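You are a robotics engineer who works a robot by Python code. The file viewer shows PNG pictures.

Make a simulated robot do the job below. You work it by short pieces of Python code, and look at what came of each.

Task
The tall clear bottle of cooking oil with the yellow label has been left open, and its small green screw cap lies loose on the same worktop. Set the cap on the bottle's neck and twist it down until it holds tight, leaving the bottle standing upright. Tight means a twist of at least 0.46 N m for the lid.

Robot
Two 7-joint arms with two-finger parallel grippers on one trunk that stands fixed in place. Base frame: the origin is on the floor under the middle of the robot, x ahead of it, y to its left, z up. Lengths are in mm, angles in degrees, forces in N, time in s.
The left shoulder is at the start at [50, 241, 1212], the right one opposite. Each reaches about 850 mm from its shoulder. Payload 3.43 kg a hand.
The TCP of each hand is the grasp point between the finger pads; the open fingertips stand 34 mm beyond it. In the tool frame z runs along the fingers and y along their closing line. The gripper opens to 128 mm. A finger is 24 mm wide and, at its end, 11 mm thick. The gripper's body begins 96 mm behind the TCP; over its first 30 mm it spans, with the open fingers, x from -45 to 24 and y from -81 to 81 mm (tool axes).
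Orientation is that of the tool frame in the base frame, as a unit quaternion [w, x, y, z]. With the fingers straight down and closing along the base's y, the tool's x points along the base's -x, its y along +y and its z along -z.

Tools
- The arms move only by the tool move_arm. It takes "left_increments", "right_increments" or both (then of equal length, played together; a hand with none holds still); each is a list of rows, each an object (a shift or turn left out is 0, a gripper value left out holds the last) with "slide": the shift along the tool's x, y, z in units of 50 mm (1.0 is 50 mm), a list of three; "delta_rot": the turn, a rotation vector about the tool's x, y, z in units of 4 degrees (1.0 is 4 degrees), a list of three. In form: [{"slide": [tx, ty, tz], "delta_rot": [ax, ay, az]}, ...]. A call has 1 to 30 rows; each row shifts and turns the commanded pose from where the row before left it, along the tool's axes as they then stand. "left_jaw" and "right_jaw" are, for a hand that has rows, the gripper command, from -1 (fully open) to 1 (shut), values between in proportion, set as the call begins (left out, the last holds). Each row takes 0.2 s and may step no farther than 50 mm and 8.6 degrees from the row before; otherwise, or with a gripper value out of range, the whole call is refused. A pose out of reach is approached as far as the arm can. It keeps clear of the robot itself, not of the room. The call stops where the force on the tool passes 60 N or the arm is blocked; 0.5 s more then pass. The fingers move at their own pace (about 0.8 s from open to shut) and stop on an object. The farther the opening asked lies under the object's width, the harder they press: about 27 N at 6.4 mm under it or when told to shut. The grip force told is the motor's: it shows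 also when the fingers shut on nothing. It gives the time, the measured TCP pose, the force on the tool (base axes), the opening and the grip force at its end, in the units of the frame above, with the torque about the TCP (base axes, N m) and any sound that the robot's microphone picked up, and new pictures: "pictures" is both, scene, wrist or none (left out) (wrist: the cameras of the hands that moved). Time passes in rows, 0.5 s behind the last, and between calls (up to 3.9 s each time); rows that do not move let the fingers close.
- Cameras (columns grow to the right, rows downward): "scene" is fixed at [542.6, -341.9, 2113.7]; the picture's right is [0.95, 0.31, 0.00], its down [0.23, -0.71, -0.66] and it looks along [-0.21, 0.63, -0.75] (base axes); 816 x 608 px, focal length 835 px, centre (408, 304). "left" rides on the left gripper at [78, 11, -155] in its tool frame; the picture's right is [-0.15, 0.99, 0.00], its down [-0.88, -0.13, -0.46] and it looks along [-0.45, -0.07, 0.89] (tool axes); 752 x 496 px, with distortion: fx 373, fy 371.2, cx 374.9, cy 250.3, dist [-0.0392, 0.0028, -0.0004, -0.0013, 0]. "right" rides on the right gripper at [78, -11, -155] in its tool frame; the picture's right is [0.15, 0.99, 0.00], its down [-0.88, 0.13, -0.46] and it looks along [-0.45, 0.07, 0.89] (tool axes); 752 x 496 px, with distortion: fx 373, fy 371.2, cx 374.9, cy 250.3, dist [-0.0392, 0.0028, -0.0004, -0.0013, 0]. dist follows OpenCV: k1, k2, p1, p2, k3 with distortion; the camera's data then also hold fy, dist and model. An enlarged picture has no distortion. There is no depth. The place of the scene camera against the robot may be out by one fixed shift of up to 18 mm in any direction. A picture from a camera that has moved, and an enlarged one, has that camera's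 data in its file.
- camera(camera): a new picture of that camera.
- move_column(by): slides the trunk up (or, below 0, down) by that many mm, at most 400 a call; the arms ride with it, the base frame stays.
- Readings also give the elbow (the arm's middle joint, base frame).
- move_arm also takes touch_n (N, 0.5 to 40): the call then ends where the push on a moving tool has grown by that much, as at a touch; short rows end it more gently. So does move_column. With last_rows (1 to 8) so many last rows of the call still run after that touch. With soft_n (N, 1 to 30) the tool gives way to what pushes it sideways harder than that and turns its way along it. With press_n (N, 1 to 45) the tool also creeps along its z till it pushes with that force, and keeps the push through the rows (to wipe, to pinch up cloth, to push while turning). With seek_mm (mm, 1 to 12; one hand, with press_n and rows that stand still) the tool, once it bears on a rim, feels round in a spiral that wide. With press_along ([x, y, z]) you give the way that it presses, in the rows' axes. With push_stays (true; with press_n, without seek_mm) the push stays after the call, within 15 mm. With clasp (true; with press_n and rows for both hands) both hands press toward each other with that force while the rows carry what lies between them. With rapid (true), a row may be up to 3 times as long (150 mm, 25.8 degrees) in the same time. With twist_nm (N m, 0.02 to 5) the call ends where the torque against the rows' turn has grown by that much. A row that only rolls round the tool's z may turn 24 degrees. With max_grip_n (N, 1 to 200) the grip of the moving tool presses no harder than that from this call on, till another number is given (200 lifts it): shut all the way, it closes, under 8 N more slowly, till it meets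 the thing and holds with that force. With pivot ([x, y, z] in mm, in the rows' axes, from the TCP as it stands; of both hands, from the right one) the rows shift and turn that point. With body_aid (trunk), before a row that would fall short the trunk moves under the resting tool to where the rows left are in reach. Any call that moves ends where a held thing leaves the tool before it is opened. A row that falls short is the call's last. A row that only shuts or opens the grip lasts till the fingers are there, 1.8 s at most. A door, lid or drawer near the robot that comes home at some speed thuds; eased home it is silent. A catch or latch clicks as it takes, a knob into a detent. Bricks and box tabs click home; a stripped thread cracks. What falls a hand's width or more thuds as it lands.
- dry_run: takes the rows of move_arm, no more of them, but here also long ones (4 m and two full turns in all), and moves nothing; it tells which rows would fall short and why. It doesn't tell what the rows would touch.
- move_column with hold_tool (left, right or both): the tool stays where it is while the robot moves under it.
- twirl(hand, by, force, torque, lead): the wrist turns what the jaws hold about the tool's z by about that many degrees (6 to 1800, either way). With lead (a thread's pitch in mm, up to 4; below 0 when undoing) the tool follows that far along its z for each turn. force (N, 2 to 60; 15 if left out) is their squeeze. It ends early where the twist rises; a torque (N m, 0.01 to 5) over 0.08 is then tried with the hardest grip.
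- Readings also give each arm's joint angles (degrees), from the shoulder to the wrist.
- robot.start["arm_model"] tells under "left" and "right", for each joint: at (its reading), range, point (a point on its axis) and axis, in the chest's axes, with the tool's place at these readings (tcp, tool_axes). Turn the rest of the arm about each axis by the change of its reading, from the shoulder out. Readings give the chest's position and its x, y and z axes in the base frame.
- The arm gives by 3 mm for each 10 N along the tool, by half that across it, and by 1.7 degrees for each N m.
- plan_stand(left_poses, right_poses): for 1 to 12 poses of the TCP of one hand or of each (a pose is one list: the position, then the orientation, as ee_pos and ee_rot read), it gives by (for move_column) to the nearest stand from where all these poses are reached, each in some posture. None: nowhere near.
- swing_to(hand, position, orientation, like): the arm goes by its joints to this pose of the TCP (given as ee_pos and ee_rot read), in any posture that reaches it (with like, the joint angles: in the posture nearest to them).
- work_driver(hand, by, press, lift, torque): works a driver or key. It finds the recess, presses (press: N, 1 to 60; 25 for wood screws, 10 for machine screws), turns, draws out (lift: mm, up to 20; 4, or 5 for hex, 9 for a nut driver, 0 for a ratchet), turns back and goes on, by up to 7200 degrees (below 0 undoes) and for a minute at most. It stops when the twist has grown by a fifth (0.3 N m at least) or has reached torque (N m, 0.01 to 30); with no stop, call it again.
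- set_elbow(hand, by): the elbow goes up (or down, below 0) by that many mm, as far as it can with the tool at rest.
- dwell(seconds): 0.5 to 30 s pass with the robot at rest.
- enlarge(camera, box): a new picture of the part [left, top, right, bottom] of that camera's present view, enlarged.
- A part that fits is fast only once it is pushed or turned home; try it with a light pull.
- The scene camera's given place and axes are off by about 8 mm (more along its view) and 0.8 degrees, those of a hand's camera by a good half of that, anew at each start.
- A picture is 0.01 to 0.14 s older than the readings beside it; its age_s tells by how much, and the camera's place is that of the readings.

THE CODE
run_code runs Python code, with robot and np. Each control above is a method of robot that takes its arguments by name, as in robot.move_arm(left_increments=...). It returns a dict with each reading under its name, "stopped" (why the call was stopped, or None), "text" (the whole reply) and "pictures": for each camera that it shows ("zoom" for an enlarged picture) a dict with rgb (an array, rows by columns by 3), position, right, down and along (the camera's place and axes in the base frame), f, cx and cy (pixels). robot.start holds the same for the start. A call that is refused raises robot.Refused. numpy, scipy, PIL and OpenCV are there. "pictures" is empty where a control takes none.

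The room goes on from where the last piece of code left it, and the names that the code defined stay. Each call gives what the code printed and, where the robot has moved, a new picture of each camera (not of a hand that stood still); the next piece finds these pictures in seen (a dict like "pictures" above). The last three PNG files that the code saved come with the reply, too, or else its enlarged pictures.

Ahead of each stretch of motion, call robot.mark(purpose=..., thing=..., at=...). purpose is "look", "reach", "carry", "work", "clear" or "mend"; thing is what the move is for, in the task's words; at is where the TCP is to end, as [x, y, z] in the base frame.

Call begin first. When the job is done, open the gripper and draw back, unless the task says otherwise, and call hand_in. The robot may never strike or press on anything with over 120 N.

Request:
begin()

```text
The code runs in /workdir/runs/start0.
time_s: 0.0
left_ee_pos: [165.9, 255.4, 1357.7]
left_ee_rot: [0.0, 0.0, 1.0, 0.0]
left_contact_force: [-0.1, 0.3, 0.0]
left_ft_torque: [-0.01, 0.01, -0.04]
left_finger_gap: 127.8
left_grip_force: 0.0
left_joint angles: [24.8, 142.8, 32.5, 105.9, -15.3, 115.2, -140.4]
left_elbow: [-38.0, 420.2, 1449.2]
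right_ee_pos: [305.4, 18.3, 1294.5]
right_ee_rot: [0.0, 0.0, 1.0, 0.0]
right_contact_force: [-0.2, 0.2, -0.1]
right_ft_torque: [0.01, 0.0, 0.0]
right_finger_gap: 128.1
right_grip_force: 0.1
right_joint angles: [124.0, 4.8, -67.4, 83.1, -55.6, 115.2, -86.7]
right_elbow: [304.0, -249.4, 1391.1]
trunk travel left (down, up): [-383.0, 18.0]
chest position: [-0.1, -0.9, 1211.6]
chest axes: [[1.0, 0.0, 0.0], [0.0, 1.0, 0.0], [0.0, 0.0, 1.0]]
at 0 s; pictures: scene, right, left
```

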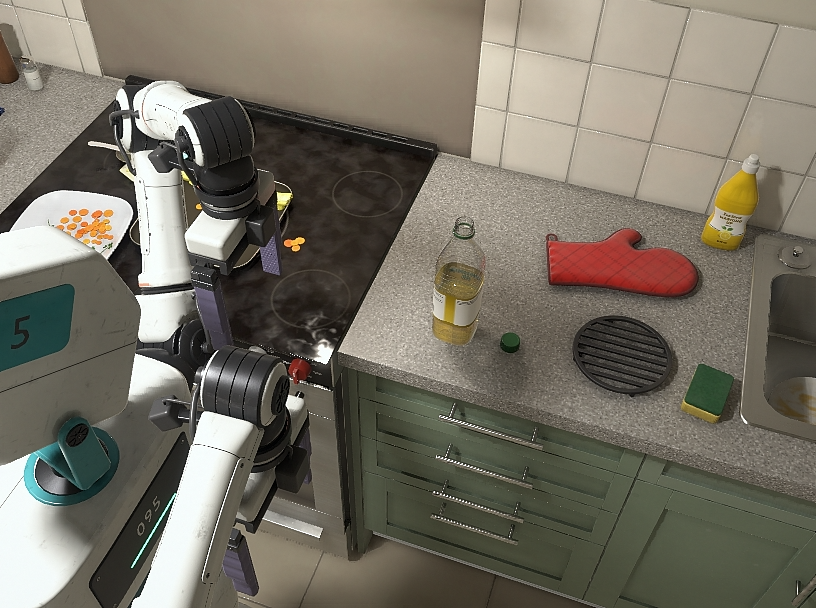

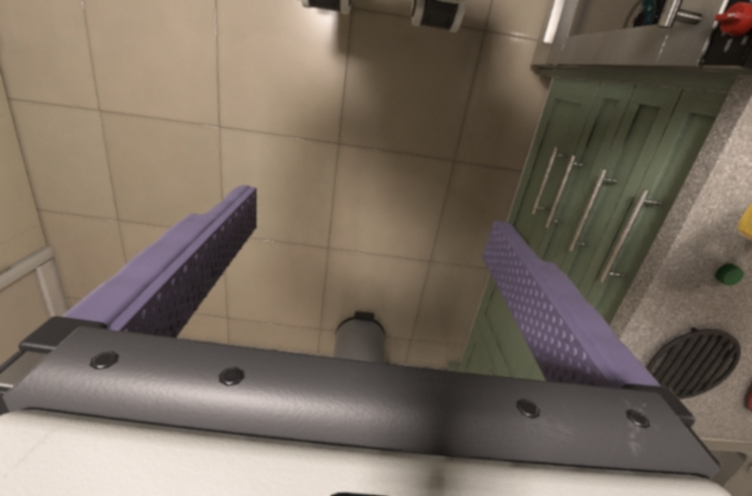

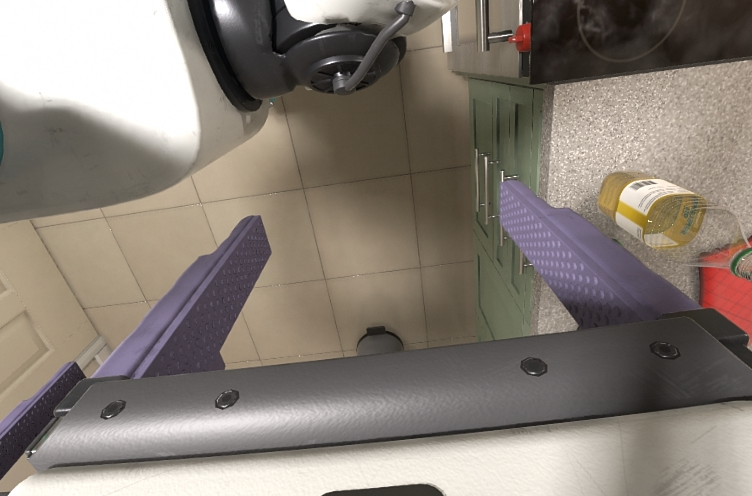

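```python
import json
print(robot.start.keys())
print(robot.start['arm_model'])
for k,v in robot.start['pictures'].items():
    print(k,{a:b for a,b in v.items() if a!='rgb'})
z1=robot.enlarge(camera='scene',box=[400,200,560,370])
z2=robot.enlarge(camera='left',box=[580,150,752,300])
z3=robot.enlarge(camera='right',box=[660,190,752,310])
for z in (z1,z2,z3): print({a:b for a,b in z['pictures']['zoom'].items() if a!='rgb'}, z['pictures']['zoom']['rgb'].shape)
```

```text
dict_keys(['stopped', 'text', 'time_s', 'left_ee_pos', 'left_ee_rot', 'left_contact_force', 'left_ft_torque', 'left_finger_gap', 'left_grip_force', 'left_joint angles', 'left_elbow', 'right_ee_pos', 'right_ee_rot', 'right_contact_force', 'right_ft_torque', 'right_finger_gap', 'right_grip_force', 'right_joint angles', 'right_elbow', 'trunk travel left (down, up)', 'chest position', 'chest axes', 'pictures', 'arm_model'])
{'left': {'at': [24.78, 142.76, 32.48, 105.87, -15.27, 115.16, -140.35], 'range': [[-66.0, 170.0], [-23.0, 147.0], [-147.0, 147.0], [2.0, 144.0], [-164.0, 164.0], [-115.0, 115.0], [-172.0, 172.0]], 'point': [[50.0, 176.7, 0.0], [50.0, 241.1, 0.0], [19.0, 297.4, 67.2], [-40.8, 420.2, 237.1], [23.1, 374.1, 295.4], [165.3, 256.5, 382.4], [165.3, 256.4, 327.4]], 'axis': [[0.0, -1.0, 0.0], [0.908, 0.0, 0.4191], [0.3336, -0.6051, -0.7229], [0.7015, 0.6716, -0.2384], [-0.6969, 0.5767, -0.4263], [0.6376, 0.7704, -0.0002], [-0.0008, 0.0009, 1.0]], 'slides': [False, False, False, False, False, False, False], 'tcp': [165.5, 256.3, 146.4], 'tool_axes': [[-1.0, -0.0006, -0.0008], [-0.0006, 1.0, -0.0009], [0.0008, -0.0009, -1.0]]}, 'right': {'at': [124.05, 4.84, -67.41, 83.09, -55.58, 115.16, -86.72], 'range': [[-66.0, 170.0], [-23.0, 147.0], [-147.0, 147.0], [2.0, 144.0], [-164.0, 164.0], [-115.0, 115.0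], [-172.0, 172.0]], 'point': [[50.0, -176.8, 0.0], [50.0, -241.2, 0.0], [126.8, -249.0, 51.9], [302.9, -248.9, 180.2], [314.9, -166.1, 231.3], [304.6, 18.2, 318.3], [304.6, 18.2, 263.3]], 'axis': [[0.0, -1.0, 0.0], [0.5599, 0.0, -0.8286], [0.8256, -0.0843, 0.5579], [-0.5438, -0.3828, 0.7468], [-0.0501, 0.9031, 0.4264], [-0.9984, -0.056, 0.0012], [-0.0013, 0.0013, -1.0]], 'slides': [False, False, False, False, False, False, False], 'tcp': [304.4, 18.5, 82.3], 'tool_axes': [[-1.0, 0.0013, 0.0013], [0.0013, 1.0, 0.0013], [-0.0013, 0.0013, -1.0]]}}
scene {'position': array([ 542.6, -341.9, 2113.7]), 'right': array([0.9505, 0.3108, 0.    ]), 'down': array([ 0.2327, -0.7115, -0.6631]), 'along': array([-0.2061,  0.6302, -0.7486]), 'f': 835.2, 'cx': 408.0, 'cy': 304.0, 'age_s': 0.08}
right {'position': array([ 226.1,    6.9, 1450.2]), 'right': array([-0.145 ,  0.9894,  0.0015]), 'down': array([0.8811, 0.1285, 0.4553]), 'along': array([ 0.4503,  0.0673, -0.8903]), 'f': 373.0, 'cx': 374.9, 'cy': 250.3, 'fy': 371.2, 'dist': array([-0.0392,  0.0028, -0.0004, -0.0013,  0.    ]), 'model': 'radial', 'age_s': 0.028}
left {'position': array([  87.3,  269.1, 1512.8]), 'right': array([1.450e-01, 9.894e-01, 3.000e-04]), 'down': array([ 0.8808, -0.1292,  0.4555]), 'along': array([ 0.4507, -0.0658, -0.8902]), 'f': 373.0, 'cx': 374.9, 'cy': 250.3, 'fy': 371.2, 'dist': array([-0.0392,  0.0028, -0.0004, -0.0013,  0.    ]), 'model': 'radial', 'age_s': 0.041}
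{'position': array([ 542.6, -341.9, 2113.7]), 'right': array([0.9505, 0.3108, 0.    ]), 'down': array([ 0.2327, -0.7115, -0.6631]), 'along': array([-0.2061,  0.6302, -0.7486]), 'f': 2987.2, 'cx': 150.5, 'cy': 372.0, 'age_s': 0.08} (608, 816, 3)
{'position': array([  87.3,  269.1, 1512.8]), 'right': array([1.450e-01, 9.894e-01, 3.000e-04]), 'down': array([ 0.8808, -0.1292,  0.4555]), 'along': array([ 0.4507, -0.0658, -0.8902]), 'f': 1174.8, 'cx': -532.3, 'cy': 331.8, 'age_s': 0.041} (497, 752, 3)
{'position': array([ 226.1,    6.9, 1450.2]), 'right': array([-0.145 ,  0.9894,  0.0015]), 'down': array([0.8811, 0.1285, 0.4553]), 'along': array([ 0.4503,  0.0673, -0.8903]), 'f': 1469.1, 'cx': -854.0, 'cy': 248.9, 'age_s': 0.028} (497, 752, 3)
at 0 s; pictures: 002_zoom.png, 003_zoom.png, 004_zoom.png
```

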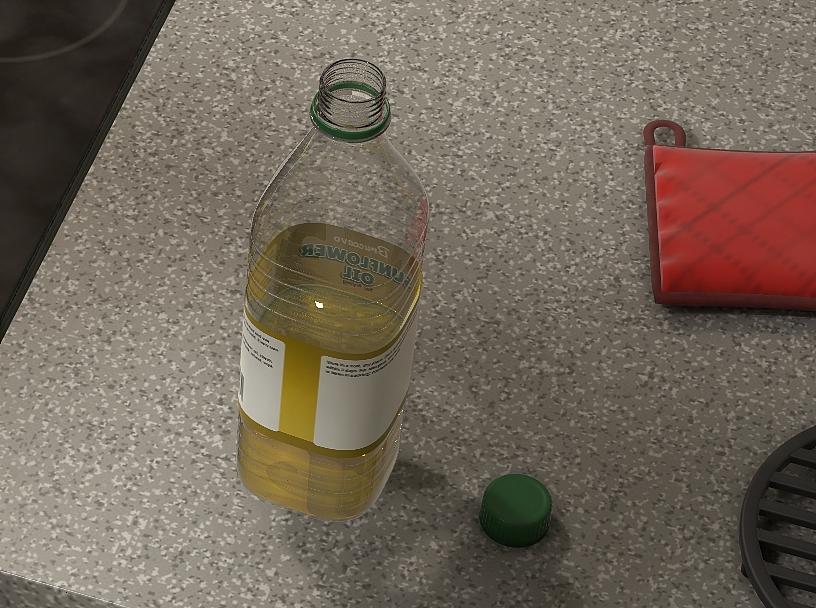

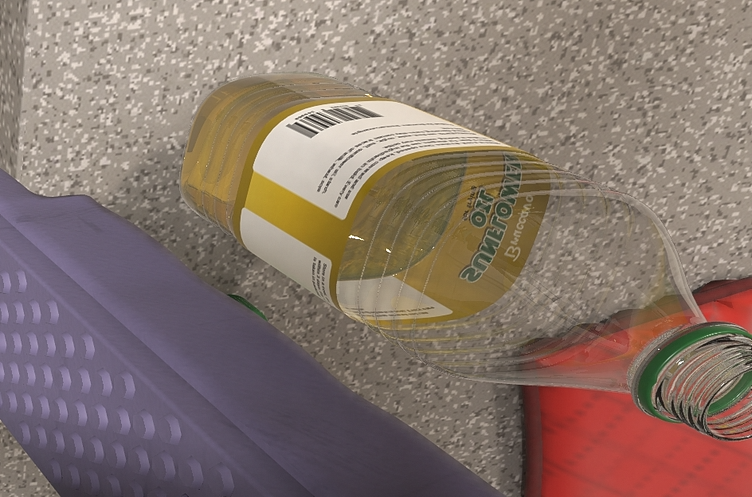

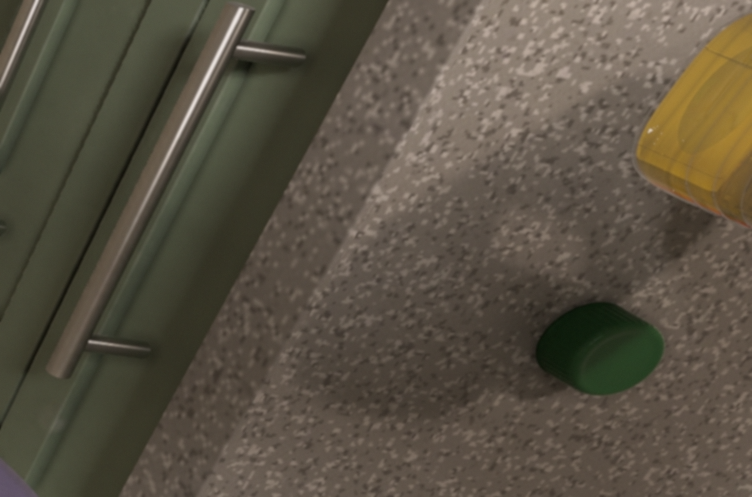

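```python
import cv2
from scipy.spatial.transform import Rotation as R
from PIL import Image
def ray(p,u,v):
    if 'dist' in p and p.get('dist') is not None:
        K=np.array([[p['f'],0,p['cx']],[0,p.get('fy',p['f']),p['cy']],[0,0,1]])
        x,y=cv2.undistortPoints(np.array([[[u,v]]],float),K,np.array(p['dist']))[0,0]
    else:
        x=(u-p['cx'])/p['f'];y=(v-p['cy'])/p['f']
    d=np.array(p['along'])+x*np.array(p['right'])+y*np.array(p['down'])
    return np.array(p['position'],float),d/np.linalg.norm(d)
def tri(*rs):
    A=np.zeros((3,3));b=np.zeros(3)
    for o,d in rs:
        M=np.eye(3)-np.outer(d,d);A+=M;b+=M@o
    x=np.linalg.solve(A,b)
    return x,[np.linalg.norm(np.cross(x-o,d)) for o,d in rs]
def atz(r,z):
    o,d=r;return o+d*(z-o[2])/d[2]
def proj(p,X):
    X=np.atleast_2d(X)-np.array(p['position'])
    c=np.stack([X@p['right'],X@p['down'],X@p['along']],1)
    if 'dist' in p and p.get('dist') is not None:
        K=np.array([[p['f'],0,p['cx']],[0,p.get('fy',p['f']),p['cy']],[0,0,1]])
        return cv2.projectPoints(c,np.zeros(3),np.zeros(3),K,np.array(p['dist']))[0][:,0]
    return np.stack([p['cx']+p['f']*c[:,0]/c[:,2],p['cy']+p['f']*c[:,1]/c[:,2]],1)
S=z1['pictures']['zoom'];L=z2['pictures']['zoom'];Rr=z3['pictures']['zoom']
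np.set_printoptions(precision=2,suppress=True)
print('cap',tri(ray(S,516,510),ray(Rr,600,348)))
print('cap top',tri(ray(S,517,499),ray(Rr,622,360)))
print('ring',tri(ray(S,351,113),ray(L,693,373)))
S0=robot.start['pictures']['scene'];L0=robot.start['pictures']['left'];R0=robot.start['pictures']['right']
print('trivet',tri(ray(S0,623,353),ray(R0,696,363)))
print('counter corner',tri(ray(S0,339,352),ray(L0,553,85)))
for z in (880,900,920):
    print(z,atz(ray(S0,339,352),z),atz(ray(S0,816,487),z),atz(ray(S0,473,161),z),atz(ray(S,318,465),z))
a=robot.enlarge(camera='scene',box=[434,205,494,255])
b=robot.enlarge(camera='scene',box=[420,290,530,360])
```

```text
cap (array([427.01, 583.57, 980.09]), [np.float64(1.0486491557563897), np.float64(1.0486491557563344)])
cap top (array([426.7 , 583.07, 989.29]), [np.float64(1.2108699482067824), np.float64(1.2108699482065644)])
ring (array([ 323.01,  623.62, 1184.15]), [np.float64(4.783816101097983), np.float64(4.7838161010980125)])
trivet (array([615.67, 641.96, 964.93]), [np.float64(7.482918297065645), np.float64(7.482918297065203)])
counter corner (array([144.68, 503.17, 949.25]), [np.float64(10.180721377168277), np.float64(10.180721377168126)])
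880 [117.23 541.98 880.  ] [969.36 522.25 880.  ] [ 208.53 1165.99  880.  ] [309.16 661.23 880.  ]
900 [124.12 527.65 900.  ] [962.44 508.24 900.  ] [ 213.94 1141.54  900.  ] [312.94 644.97 900.  ]
920 [131.02 513.32 920.  ] [955.52 494.23 920.  ] [ 219.36 1117.1   920.  ] [316.72 628.7  920.  ]
at 0 s; pictures: 005_zoom.png, 006_zoom.png
```

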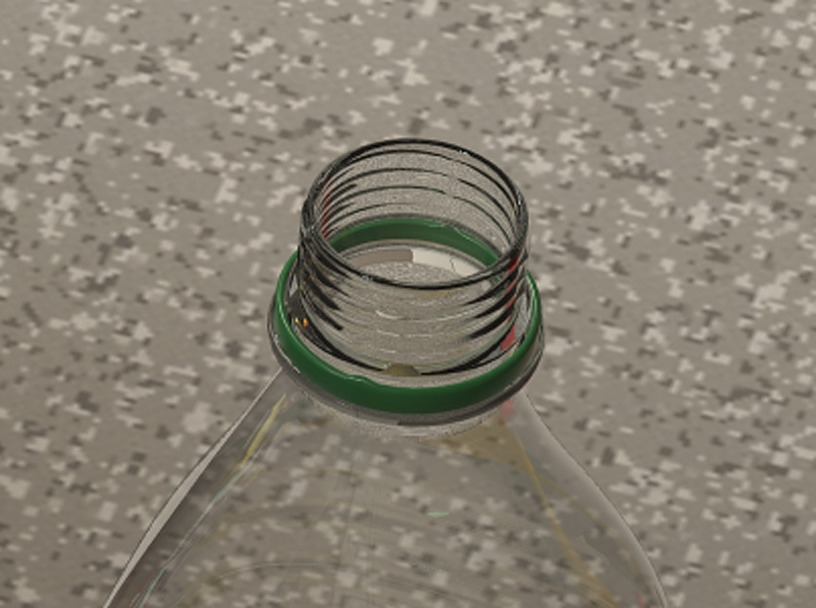

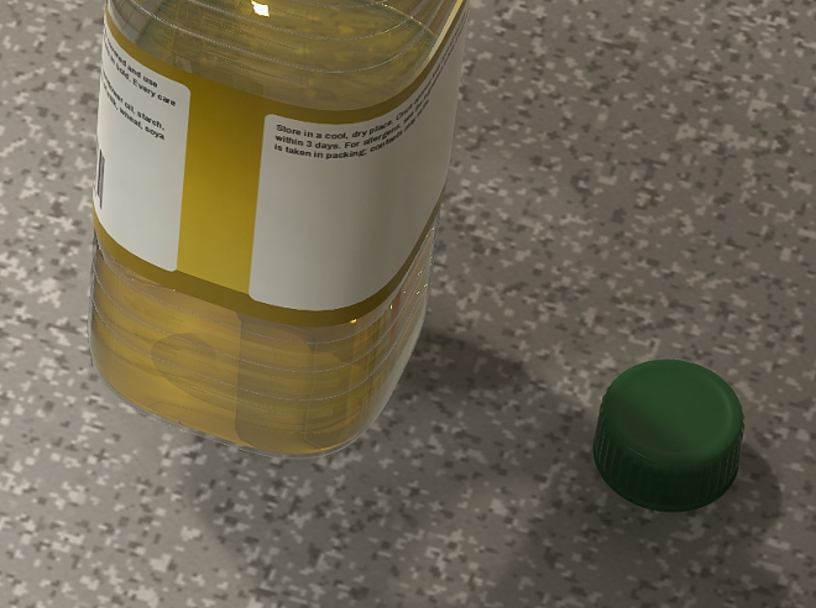

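```python
def q2R(q): return R.from_quat([q[1],q[2],q[3],q[0]])
def R2q(r):
    q=r.as_quat();return [float(q[3]),float(q[0]),float(q[1]),float(q[2])]
Rdown=q2R([0,0,1,0])
def Ry(yaw): return R.from_euler('z',yaw,degrees=True)*Rdown
# right hand, level, pointing +y
Rside=R.from_matrix(np.array([[0,0,1],[1,0,0],[0,1,0]],float).T)
for p in ([323,600,1050],[323,500,1050],[323,400,1050]):
    try: print(p,robot.plan_stand(right_poses=[p+R2q(Rside)])['text'])
    except robot.Refused as e: print('ref',e)
for yaw in (0,90,180,-90):
    print(yaw,robot.plan_stand(left_poses=[[420,615,960]+R2q(Ry(yaw)),[323,623,1260]+R2q(Ry(yaw))])['text'])
views={}
def grab(cam,box):
    r=robot.enlarge(camera=cam,box=box);return r['pictures']['zoom']
views['L0']=[grab('left',b) for b in ([545,60,752,200],[545,170,752,310])]
views['R0']=[grab('right',b) for b in ([620,60,752,200],[620,180,752,320],[610,300,752,440])]
views['S']=[grab('scene',b) for b in ([335,150,585,336],[335,260,585,446],[530,200,780,386],[530,300,780,486])]
h1=grab('scene',[130,80,330,360]);h2=grab('scene',[130,330,330,608]);h3=grab('left',[690,220,752,290])
```

```text
[323, 600, 1050] by: None
[323, 500, 1050] by: None
[323, 400, 1050] by: -100.0
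0 by: 0.0
90 by: 0.0
180 by: 0.0
-90 by: 0.0
at 0 s; pictures: scene, 023_zoom.png, 024_zoom.png, 025_zoom.png
```

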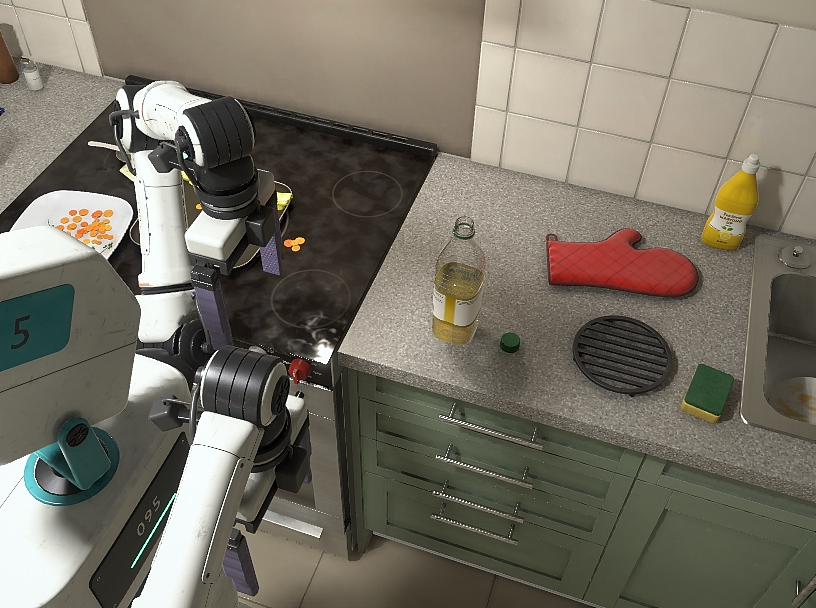

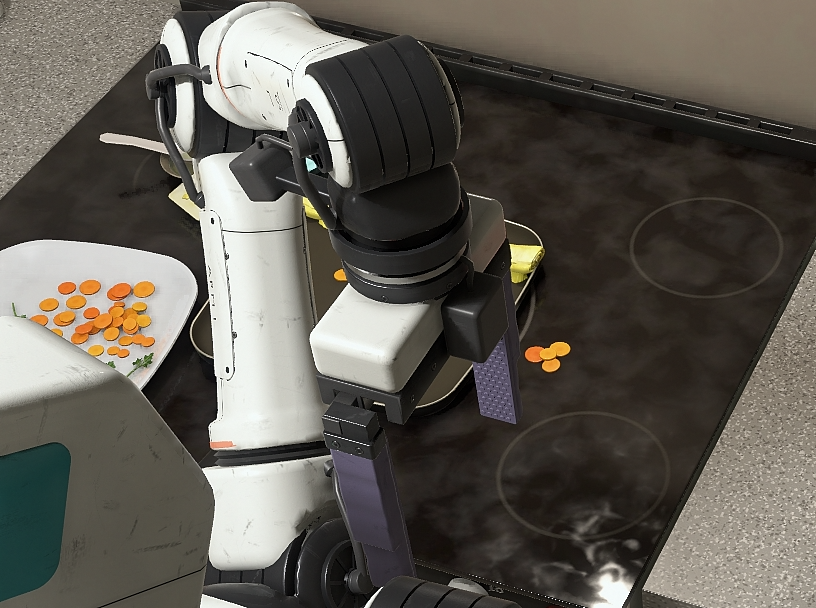

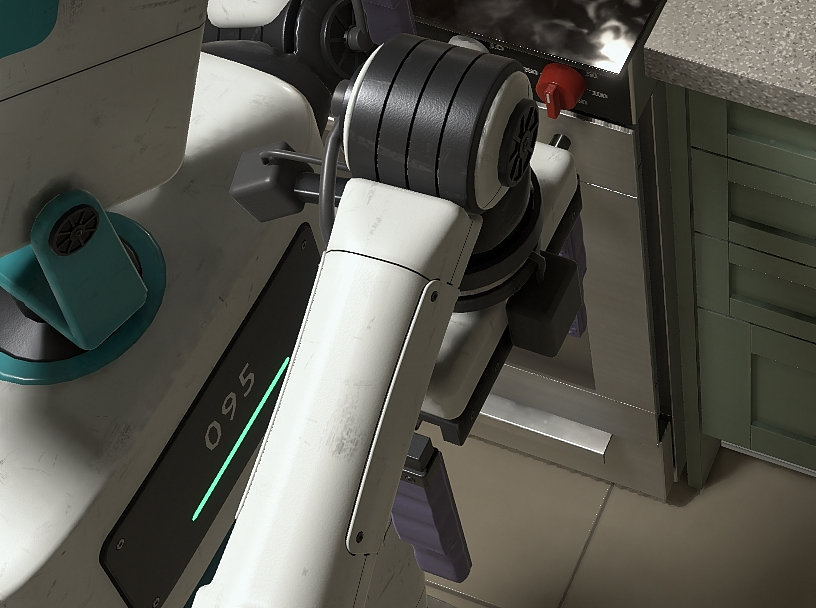

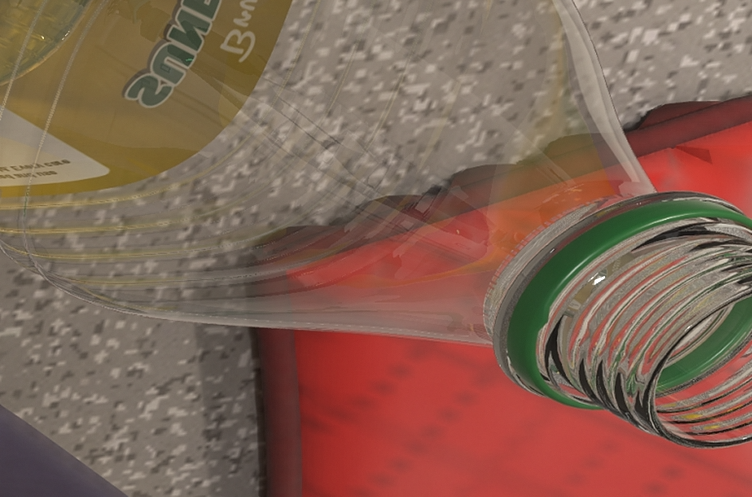

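```python
X0,X1,Y0,Y1,RES=100,800,480,900,0.5
def ortho(p,z):
    xs=np.arange(X0,X1,RES);ys=np.arange(Y1,Y0,-RES)
    gx,gy=np.meshgrid(xs,ys)
    P=np.stack([gx.ravel(),gy.ravel(),np.full(gx.size,z)],1)
    uv=proj(p,P).reshape(gx.shape+(2,)).astype(np.float32)
    im=cv2.remap(np.ascontiguousarray(p['rgb']),uv[...,0],uv[...,1],cv2.INTER_LINEAR)
    h,w=p['rgb'].shape[:2]
    m=(uv[...,0]>1)&(uv[...,0]<w-2)&(uv[...,1]>1)&(uv[...,1]<h-2)
    return im,m
def mosaic(ps,z):
    out=None
    for p in ps:
        im,m=ortho(p,z)
        if out is None: out=im.copy();M=m.copy()
        else: out[m]=im[m];M|=m
    return out,M
Z0=930
mos={k:mosaic(v,Z0) for k,v in views.items()}
Image.fromarray(np.vstack([mos[k][0] for k in ('S','L0','R0')])).resize((1050,1890)).save('ortho.png')
```

```text
at 0 s; pictures: ortho.png
```

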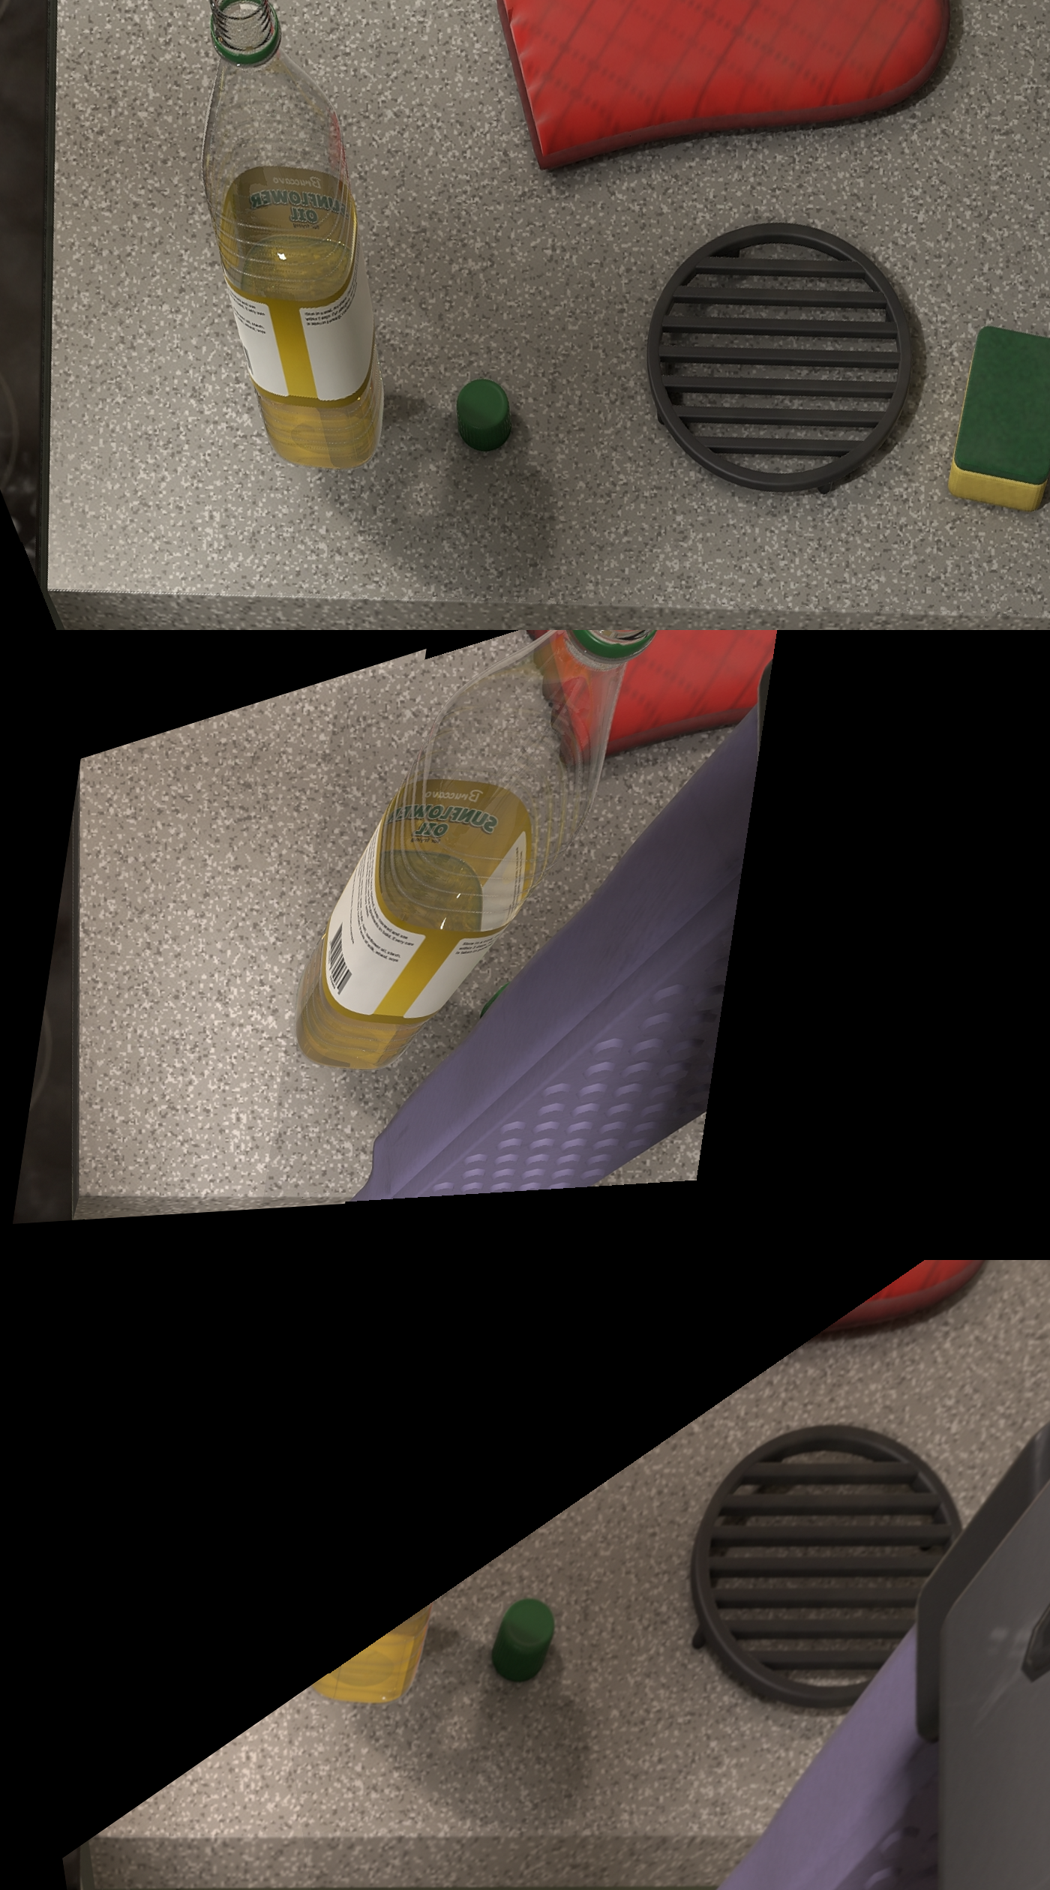

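```python
from scipy.optimize import least_squares
sift=cv2.SIFT_create(nfeatures=20000,contrastThreshold=0.015)
feat={}
def feats(k):
    im,m=mos[k];g=cv2.cvtColor(im,cv2.COLOR_RGB2GRAY)
    m=cv2.erode(m.astype(np.uint8),np.ones((15,15),np.uint8))
    kp,de=sift.detectAndCompute(g,m)
    P=np.array([[X0+p.pt[0]*RES,Y1-p.pt[1]*RES] for p in kp])
    feat[k]=(P,de)
def match(a,b):
    Pa,da=feat[a];Pb,db=feat[b]
    ms=cv2.BFMatcher().knnMatch(da,db,k=2)
    g=[(m.queryIdx,m.trainIdx) for m,n in ms if m.distance<0.85*n.distance and np.linalg.norm(Pa[m.queryIdx]-Pb[m.trainIdx])<45]
    if len(g)<10: return None
    g=np.array(g);A=Pa[g[:,0]];B=Pb[g[:,1]]
    H,inl=cv2.findHomography(A,B,cv2.RANSAC,0.7);inl=inl.ravel()>0
    print(a,b,len(g),inl.sum(),(B-A)[inl].mean(0))
    A=A[inl];B=B[inl]
    i=np.random.RandomState(0).permutation(len(A))[:150]
    return A[i],B[i]
for k in mos: feats(k)
pairs={('S','L0'):match('S','L0'),('S','R0'):match('S','R0')}
def camM(p):
    M=np.array([p['right'],p['down'],p['along']],float).T
    return M
def corr(p,e):
    M=camM(p);M2=M@R.from_rotvec(np.radians(e[3:])).as_matrix()
    q=dict(p);q['position']=np.array(p['position'])+M@e[:3];q['right'],q['down'],q['along']=M2.T
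    return q
def remapP(p,e,P,z):
    M=camM(p);d=np.linalg.solve(M,(np.c_[P,np.full(len(P),Z0)]-p['position']).T).T
    q=corr(p,e);d=d@camM(q).T
    return q['position']+d*((z-q['position'][2])/d[:,2])[:,None]
sl={'S':slice(0,6),'L':slice(6,12),'R':slice(12,18)}
sig=np.r_[[10,10,14,.6,.6,.6],[3,3,3,.3,.3,.3],[3,3,3,.3,.3,.3]]
def res(x):
    r=[x[:18]/sig]
    for (a,b),m in pairs.items():
        if m is None: continue
        A=remapP(views[a][0],x[sl[a[0]]],m[0],x[18]);B=remapP(views[b][0],x[sl[b[0]]],m[1],x[18])
        r.append(((A-B)[:,:2]/0.5).ravel())
    return np.concatenate(r)
s=least_squares(res,np.r_[np.zeros(18),930]);xb=s.x
print(xb,np.sqrt(np.diag(np.linalg.inv(s.jac.T@s.jac))),np.std(s.fun[18:])*.5)
Sc=corr(S,xb[:6]);Lc=corr(L,xb[6:12]);Rc=corr(Rr,xb[12:18])
print('cap',tri(ray(Sc,516,510),ray(Rc,600,348)))
print('cap top',tri(ray(Sc,517,499),ray(Rc,622,360)))
print('ring',tri(ray(Sc,351,113),ray(Lc,693,373)))
print('base',atz(ray(Sc,318,465),xb[18]))
```

```text
S L0 3727 3704 [16.08 18.6 ]
S R0 1645 1536 [23.09 19.51]
[ 18.9    4.33  -7.72   0.21   0.46  -1.22  -3.12   1.2    0.35   0.05
   0.08   0.05   3.57  -1.94  -0.72   0.18  -0.62   0.02 907.3 ] [4.23 2.98 9.32 0.1  0.17 0.15 2.49 2.32 2.24 0.09 0.15 0.17 2.47 2.15
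 2.2  0.06 0.12 0.17 6.55] 0.12256721985349742
cap (array([451.59, 653.02, 914.76]), [np.float64(0.34289535185061787), np.float64(0.34289535185055003)])
cap top (array([451.1 , 651.78, 925.55]), [np.float64(0.7002160984834636), np.float64(0.7002160984833863)])
ring (array([ 343.78,  655.27, 1160.18]), [np.float64(0.002846232264708538), np.float64(0.0028462322647048485)])
base [344.67 653.34 907.3 ]
at 0 s; pictures: none, as the robot has not moved
```

```python
from scipy.spatial.transform import Slerp
cur={'p':np.array(robot.start['left_ee_pos'],float),'R':q2R(robot.start['left_ee_rot'])}
def rows_to(wps,p0=None,R0=None,step=40,ang=8.0):
    p=cur['p'].copy() if p0 is None else np.array(p0,float);Rr_=cur['R'] if R0 is None else R0
    rows=[]
    for w in wps:
        p1=np.array(w[0],float);R1=w[1];st=w[2] if len(w)>2 else step
        rv=(Rr_.inv()*R1).as_rotvec()
        n=int(max(1,np.ceil(np.linalg.norm(p1-p)/st),np.ceil(np.degrees(np.linalg.norm(rv))/ang)))
        dp=(p1-p)/n
        for i in range(n):
            rows.append({'slide':[float(a) for a in Rr_.inv().apply(dp)/50],'delta_rot':[float(a) for a in np.degrees(rv)/n/4]})
            Rr_=Rr_*R.from_rotvec(rv/n);p=p+dp
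    return rows
def upd(r,show=True):
    cur['p']=np.array(r['left_ee_pos'],float);cur['R']=q2R(r['left_ee_rot']);cur['r']=r
    if show:
        print('\n'.join(l for l in r['text'].split('\n') if not l.startswith('right_') and not l.startswith('chest axes')))
        print('yaw,tilt',(cur['R']*Rdown.inv()).as_euler('ZYX',degrees=True))
    return r
wps=[([300,400,1320],Ry(104)),([420,530,1240],Ry(180)),([455,640,1090],Ry(180)),([451,652,945],Ry(180))]
rows=rows_to(wps,step=100,ang=20)
print(len(rows));print(robot.dry_run(left_increments=rows)['text'])
```

```text
14
every row is in reach
at 0 s; pictures: scene
```

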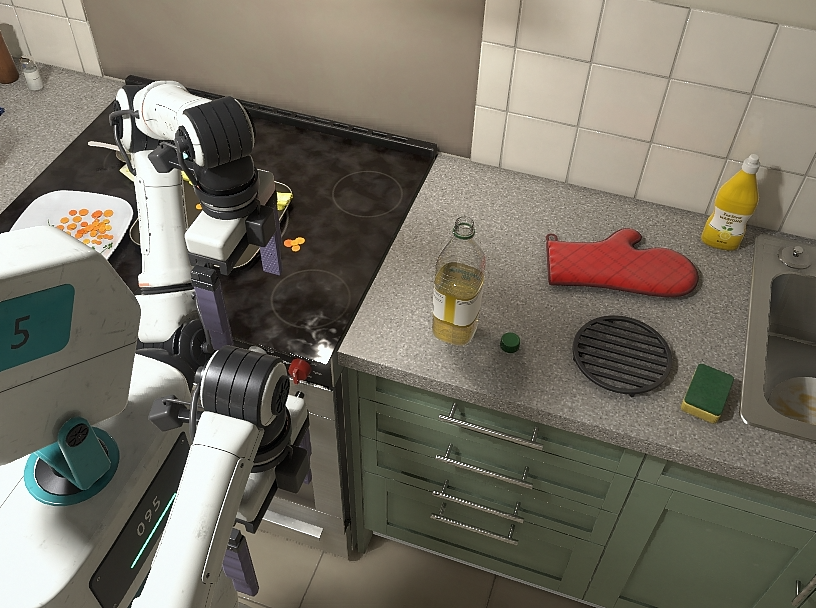

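```python
robot.mark(purpose='reach',thing='small green screw cap',at=[451,652,944])
r=upd(robot.move_arm(left_increments=rows_to([([335,515,1295],Ry(112))]),pictures='wrist'))
poses={'L0':(np.array(robot.start['left_ee_pos']),q2R(robot.start['left_ee_rot'])),'L1':(cur['p'].copy(),cur['R'])}
```

```text
time_s: 3.3
left_ee_pos: [333.9, 516.0, 1295.0]
left_ee_rot: [0.002, 0.829, -0.559, 0.002]
left_contact_force: [-0.6, 0.2, -0.3]
left_ft_torque: [0.0, 0.01, -0.03]
left_finger_gap: 127.8
left_grip_force: 0.0
left_joint angles: [3.7, 138.4, -1.4, 74.9, -42.9, 103.9, -79.2]
left_elbow: [55.8, 444.4, 1442.2]
left joints allow a turn about the tool's z of: [100.0, -250.0]
trunk travel left (down, up): [-383.0, 18.0]
chest position: [-0.1, -0.9, 1211.7]
yaw,tilt [112.02   0.32   0.06]
at 3 s; pictures: scene, left
```

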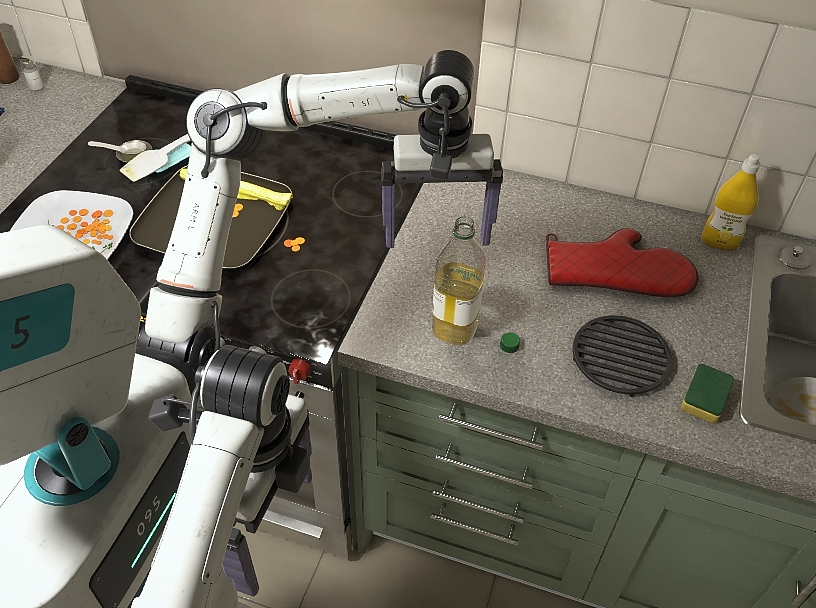

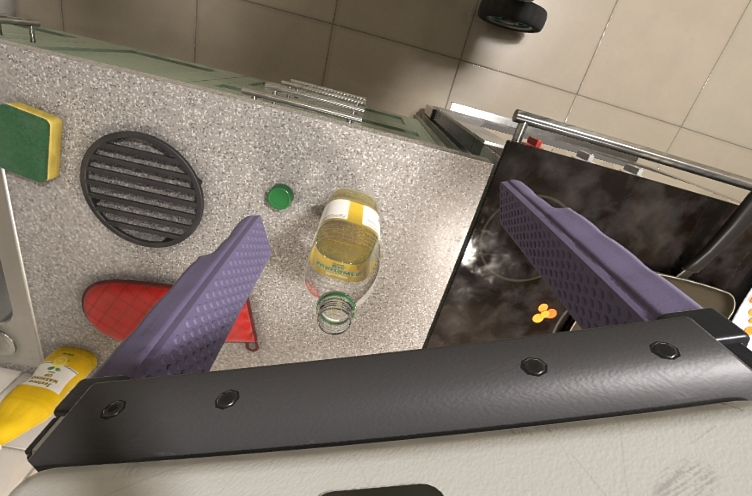

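```python
views['L1']=[grab('left',b) for b in ([50,60,300,225],[250,110,500,275],[250,190,490,350])]
mos['L1']=mosaic(views['L1'],Z0);feats('L1')
for k in ('S','L0'): pairs[(k,'L1')]=match(k,'L1')
s=least_squares(res,xb);xb=s.x
print(xb,np.sqrt(np.diag(np.linalg.inv(s.jac.T@s.jac))),np.std(s.fun[18:])*.5)
neckS=a['pictures']['zoom'];capS=b['pictures']['zoom']
fingA=[grab('left',[190,200,310,290]),grab('left',[480,165,600,255])]
neck1=grab('left',[290,280,382,342]);cap1=grab('left',[240,170,320,224]);bot1=grab('left',[260,175,430,340])
```

```text
S L1 7210 7178 [21.46 23.38]
L0 L1 3747 3735 [7.16 1.97]
[ 17.74   4.84  -7.43   0.22   0.46  -1.22  -4.01   1.08   0.1    0.06
   0.09  -0.01   3.03  -2.87  -1.05   0.19  -0.61   0.02 907.47] [2.7  1.77 4.17 0.02 0.11 0.13 0.78 1.09 1.9  0.02 0.08 0.15 1.65 1.52
 1.97 0.03 0.08 0.15 2.93] 0.14333434895991834
at 3 s; pictures: 036_zoom.png, 037_zoom.png, 038_zoom.png
```

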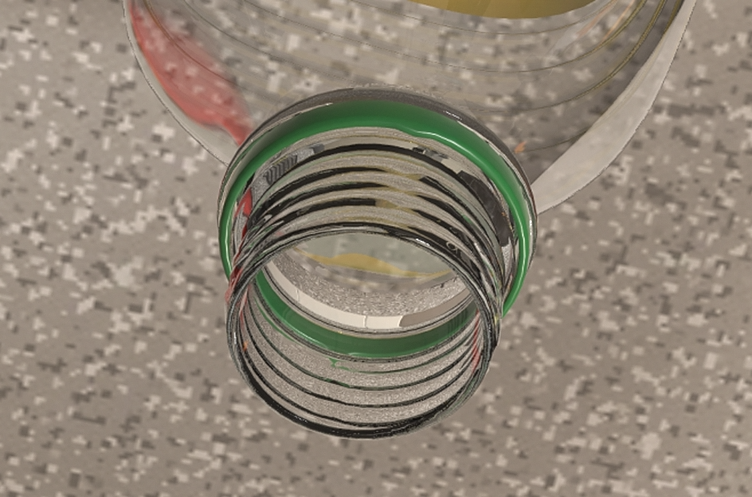

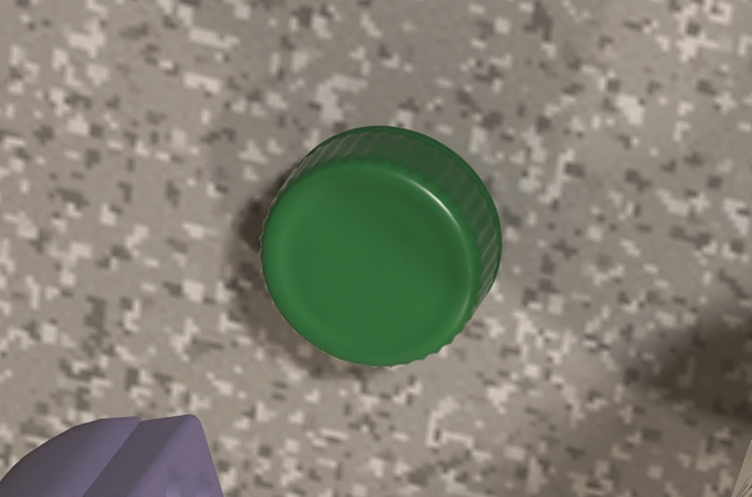

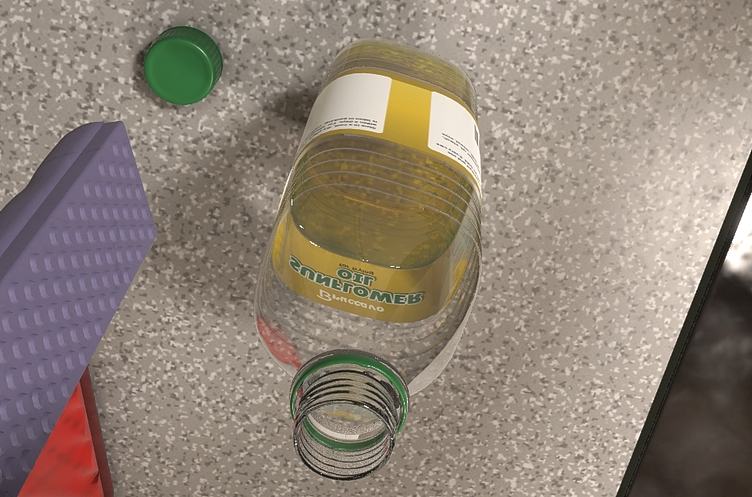

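```python
cS=lambda p:corr(p,xb[:6]);cL=lambda p:corr(p,xb[6:12])
print('mouth',tri(ray(cS(neckS),415,213.5),ray(cL(neck1),360,332)))
print('cap',tri(ray(cS(capS),669,435),ray(cL(cap1),381,246)))
r=upd(robot.move_arm(left_increments=rows_to([([428,590,1238],Ry(180))]),pictures='wrist'))
poses['L2']=(cur['p'].copy(),cur['R'])
```

```text
mouth (array([ 341.67,  656.1 , 1178.63]), [np.float64(0.07887370012022017), np.float64(0.07887370011993562)])
cap (array([450.57, 651.48, 914.83]), [np.float64(0.13446829059046445), np.float64(0.13446829059056142)])
time_s: 5.6
left_ee_pos: [428.1, 590.2, 1238.4]
left_ee_rot: [0.0, 1.0, -0.001, 0.001]
left_contact_force: [0.7, 0.7, -0.1]
left_ft_torque: [0.0, -0.03, 0.0]
left_finger_gap: 127.8
left_grip_force: 0.1
left_joint angles: [-26.3, 138.9, 0.4, 46.1, -36.8, 98.5, -27.2]
left_elbow: [170.5, 444.1, 1416.5]
left joints allow a turn about the tool's z of: [150.0, -200.0]
trunk travel left (down, up): [-383.0, 18.0]
chest position: [-0.4, -0.9, 1211.7]
yaw,tilt [179.89   0.11  -0.  ]
at 6 s; pictures: scene, left
```

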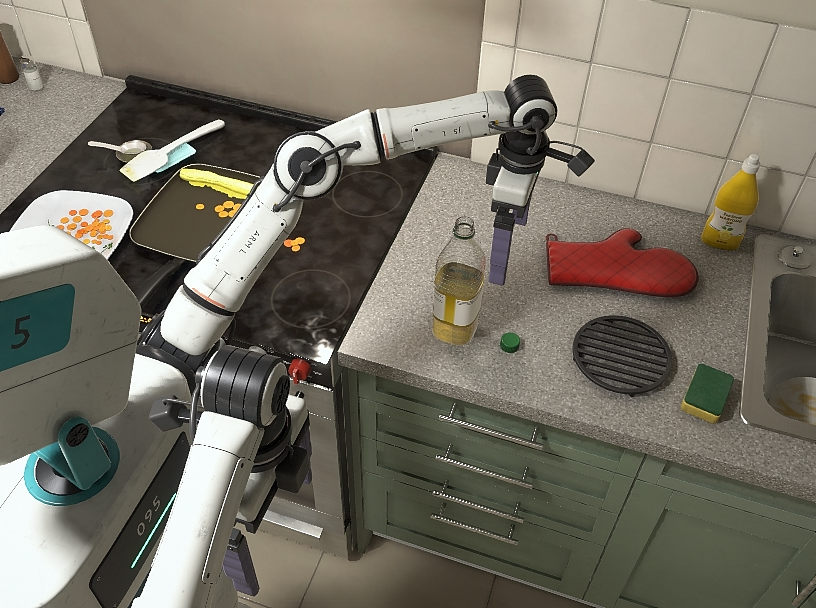

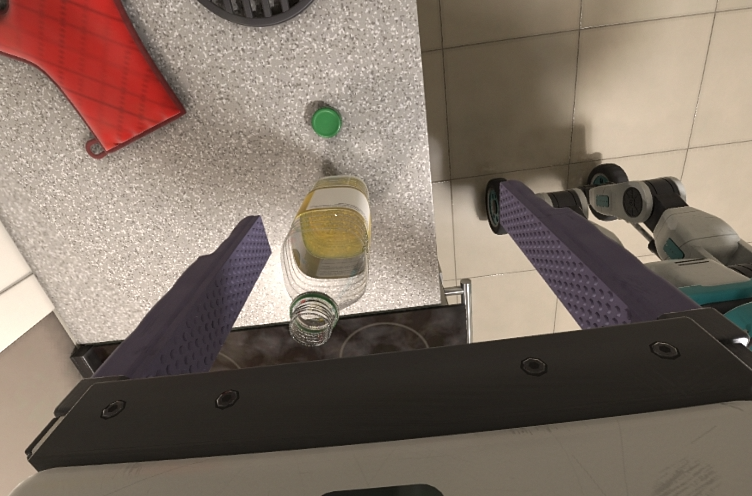

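```python
views['L2']=[grab('left',b) for b in ([60,120,310,285],[180,0,440,172],[200,150,450,315])]
mos['L2']=mosaic(views['L2'],Z0);feats('L2')
for k in ('S','L0','L1'): pairs[(k,'L2')]=match(k,'L2')
s=least_squares(res,xb);xb=s.x
print(xb,np.sqrt(np.diag(np.linalg.inv(s.jac.T@s.jac))),np.std(s.fun[18:])*.5)
neck2=grab('left',[268,287,362,349]);cap2=grab('left',[286,95,366,149]);hand2=grab('scene',[420,60,620,300])
```

```text
S L2 4715 4696 [30.93 28.14]
L0 L2 2849 2839 [17.32  6.95]
L1 L2 5137 5106 [9.92 4.99]
[ 22.61   3.95  -6.39   0.22   0.24  -1.5   -4.37   2.46   0.69   0.08
   0.28  -0.35   3.36  -0.67   0.13   0.17  -0.45  -0.3  907.77] [0.6  1.46 1.61 0.02 0.02 0.01 0.07 0.95 1.88 0.01 0.01 0.01 0.49 1.03
 1.89 0.03 0.04 0.03 2.1 ] 0.17574063559159764
at 6 s; pictures: 044_zoom.png, 045_zoom.png, 046_zoom.png
```

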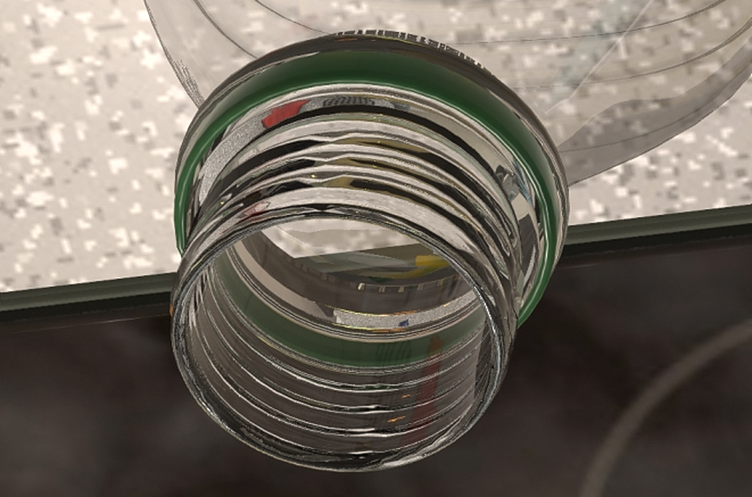

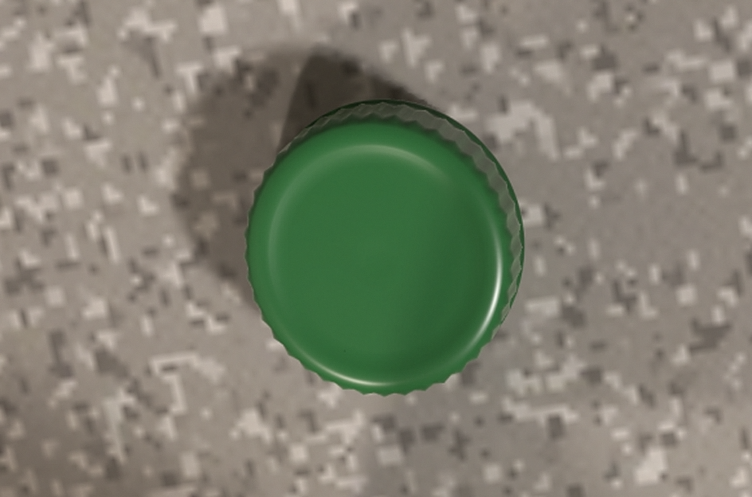

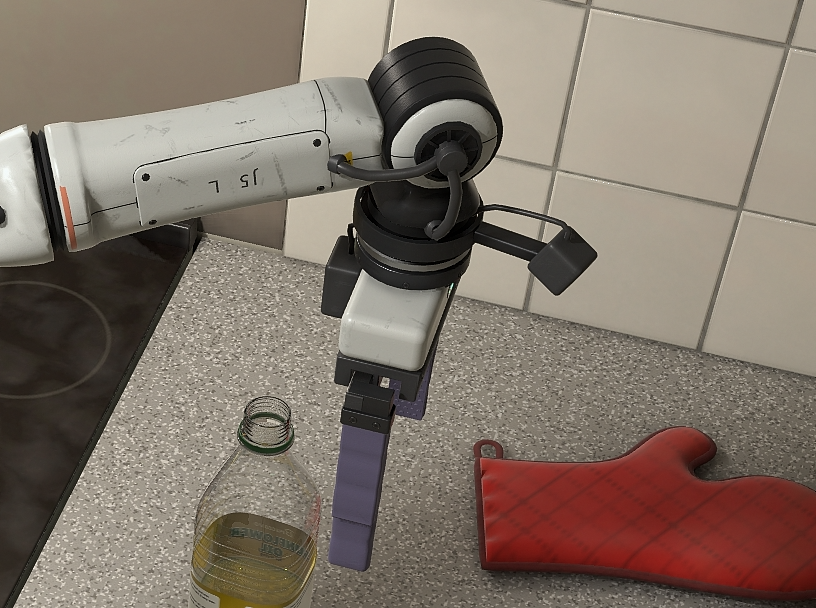

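```python
print('mouth',tri(ray(cS(neckS),415,213.5),ray(cL(neck1),360,332),ray(cL(neck2),341,339)))
print('cap',tri(ray(cS(capS),669,435),ray(cL(cap1),381,246),ray(cL(cap2),385,247)))
def circ(c,rad,n=180):
    t=np.linspace(0,2*np.pi,n,endpoint=False);return np.array(c)+rad*np.c_[np.cos(t),np.sin(t),0*t]
def green(p):
    im=p['rgb'].astype(float);g=(im[...,1]-im[...,0])/(im.sum(2)+30)
    m=(g>0.04).astype(np.uint8);m=cv2.morphologyEx(m,cv2.MORPH_CLOSE,np.ones((5,5),np.uint8))
    cs,_=cv2.findContours(m,cv2.RETR_EXTERNAL,cv2.CHAIN_APPROX_NONE)
    return max(cs,key=cv2.contourArea)[:,0].astype(float)
D=np.c_[np.cos(np.linspace(0,2*np.pi,36,endpoint=False)),np.sin(np.linspace(0,2*np.pi,36,endpoint=False))]
def fitcap(ps,x0):
    sup=[(green(p)@D.T).max(0) for p in ps]
    def f(x):
        P=np.vstack([circ([x[0],x[1],x[2]],x[4]),circ([x[0],x[1],x[3]],x[4])])
        return np.concatenate([(proj(p,P)@D.T).max(0)-s_ for p,s_ in zip(ps,sup)])
    o=least_squares(f,x0);return o.x,o.fun.std()
print(fitcap([cS(capS),cL(cap1),cL(cap2)],[450,651,907,925,17]))
mouth=tri(ray(cS(neckS),415,213.5),ray(cL(neck1),360,332),ray(cL(neck2),341,339))[0]
def over(p,Ps,cols=((255,0,0),(0,0,255),(255,255,0),(0,255,255))):
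    im=np.ascontiguousarray(p['rgb']).copy()
    for P,c in zip(Ps,cols):
        for u,v in proj(p,P): cv2.circle(im,(int(round(u)),int(round(v))),1,c,-1)
    return im
Ps=[circ(mouth,15,90),circ(mouth-[0,0,18],17.5,90),circ(mouth-[0,0,21.5],18.5,90)]
Image.fromarray(np.vstack([over(cL(neck1),Ps),over(cL(neck2),Ps),over(cS(neckS),Ps)[50:500,:752]])).save('neck.png')
# elbow circle at grasp
sh=np.array([50,240,1212.]);wr=np.array([451,651,944+236.]);d=np.linalg.norm(wr-sh);u=(wr-sh)/d
aa=(310.7**2-300.6**2+d*d)/2/d;hh=np.sqrt(310.7**2-aa*aa);e1=np.cross([0,0,1],u);e1/=np.linalg.norm(e1);e2=np.cross(u,e1)
for ph in (90,60,30,0,-30,-60,-90):
    el=sh+aa*u+hh*(np.cos(np.radians(ph))*e1+np.sin(np.radians(ph))*e2)
    F=wr+np.linspace(0,1,100)[:,None]*(el-wr)
    print(ph,el,min(np.linalg.norm(F-(mouth-[0,0,k]),axis=1).min() for k in (0,10,20)))
```

```text
mouth (array([ 340.41,  655.34, 1180.93]), [np.float64(0.2908894533892653), np.float64(0.2452620759901271), np.float64(0.09492037344281962)])
cap (array([449.  , 652.99, 915.59]), [np.float64(0.17787100153847496), np.float64(0.17810937221884776), np.float64(0.12478987127915889)])
(array([448.82, 652.83, 907.95, 923.61,  18.03]), np.float64(1.253834018610837))
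90 [ 258.27  453.46 1299.14] 87.00629716049129
60 [ 220.65  489.08 1285.28] 73.52329055926292
30 [ 192.04  514.05 1247.42] 59.223132941493326
0 [ 180.09  521.68 1195.7 ] 51.73025690332275
-30 [ 188.01  509.93 1143.98] 56.169416944811964
-60 [ 213.68  481.94 1106.12] 67.78459747575526
-90 [ 250.22  445.21 1092.27] 82.25818099688642
at 6 s; pictures: neck.png
```

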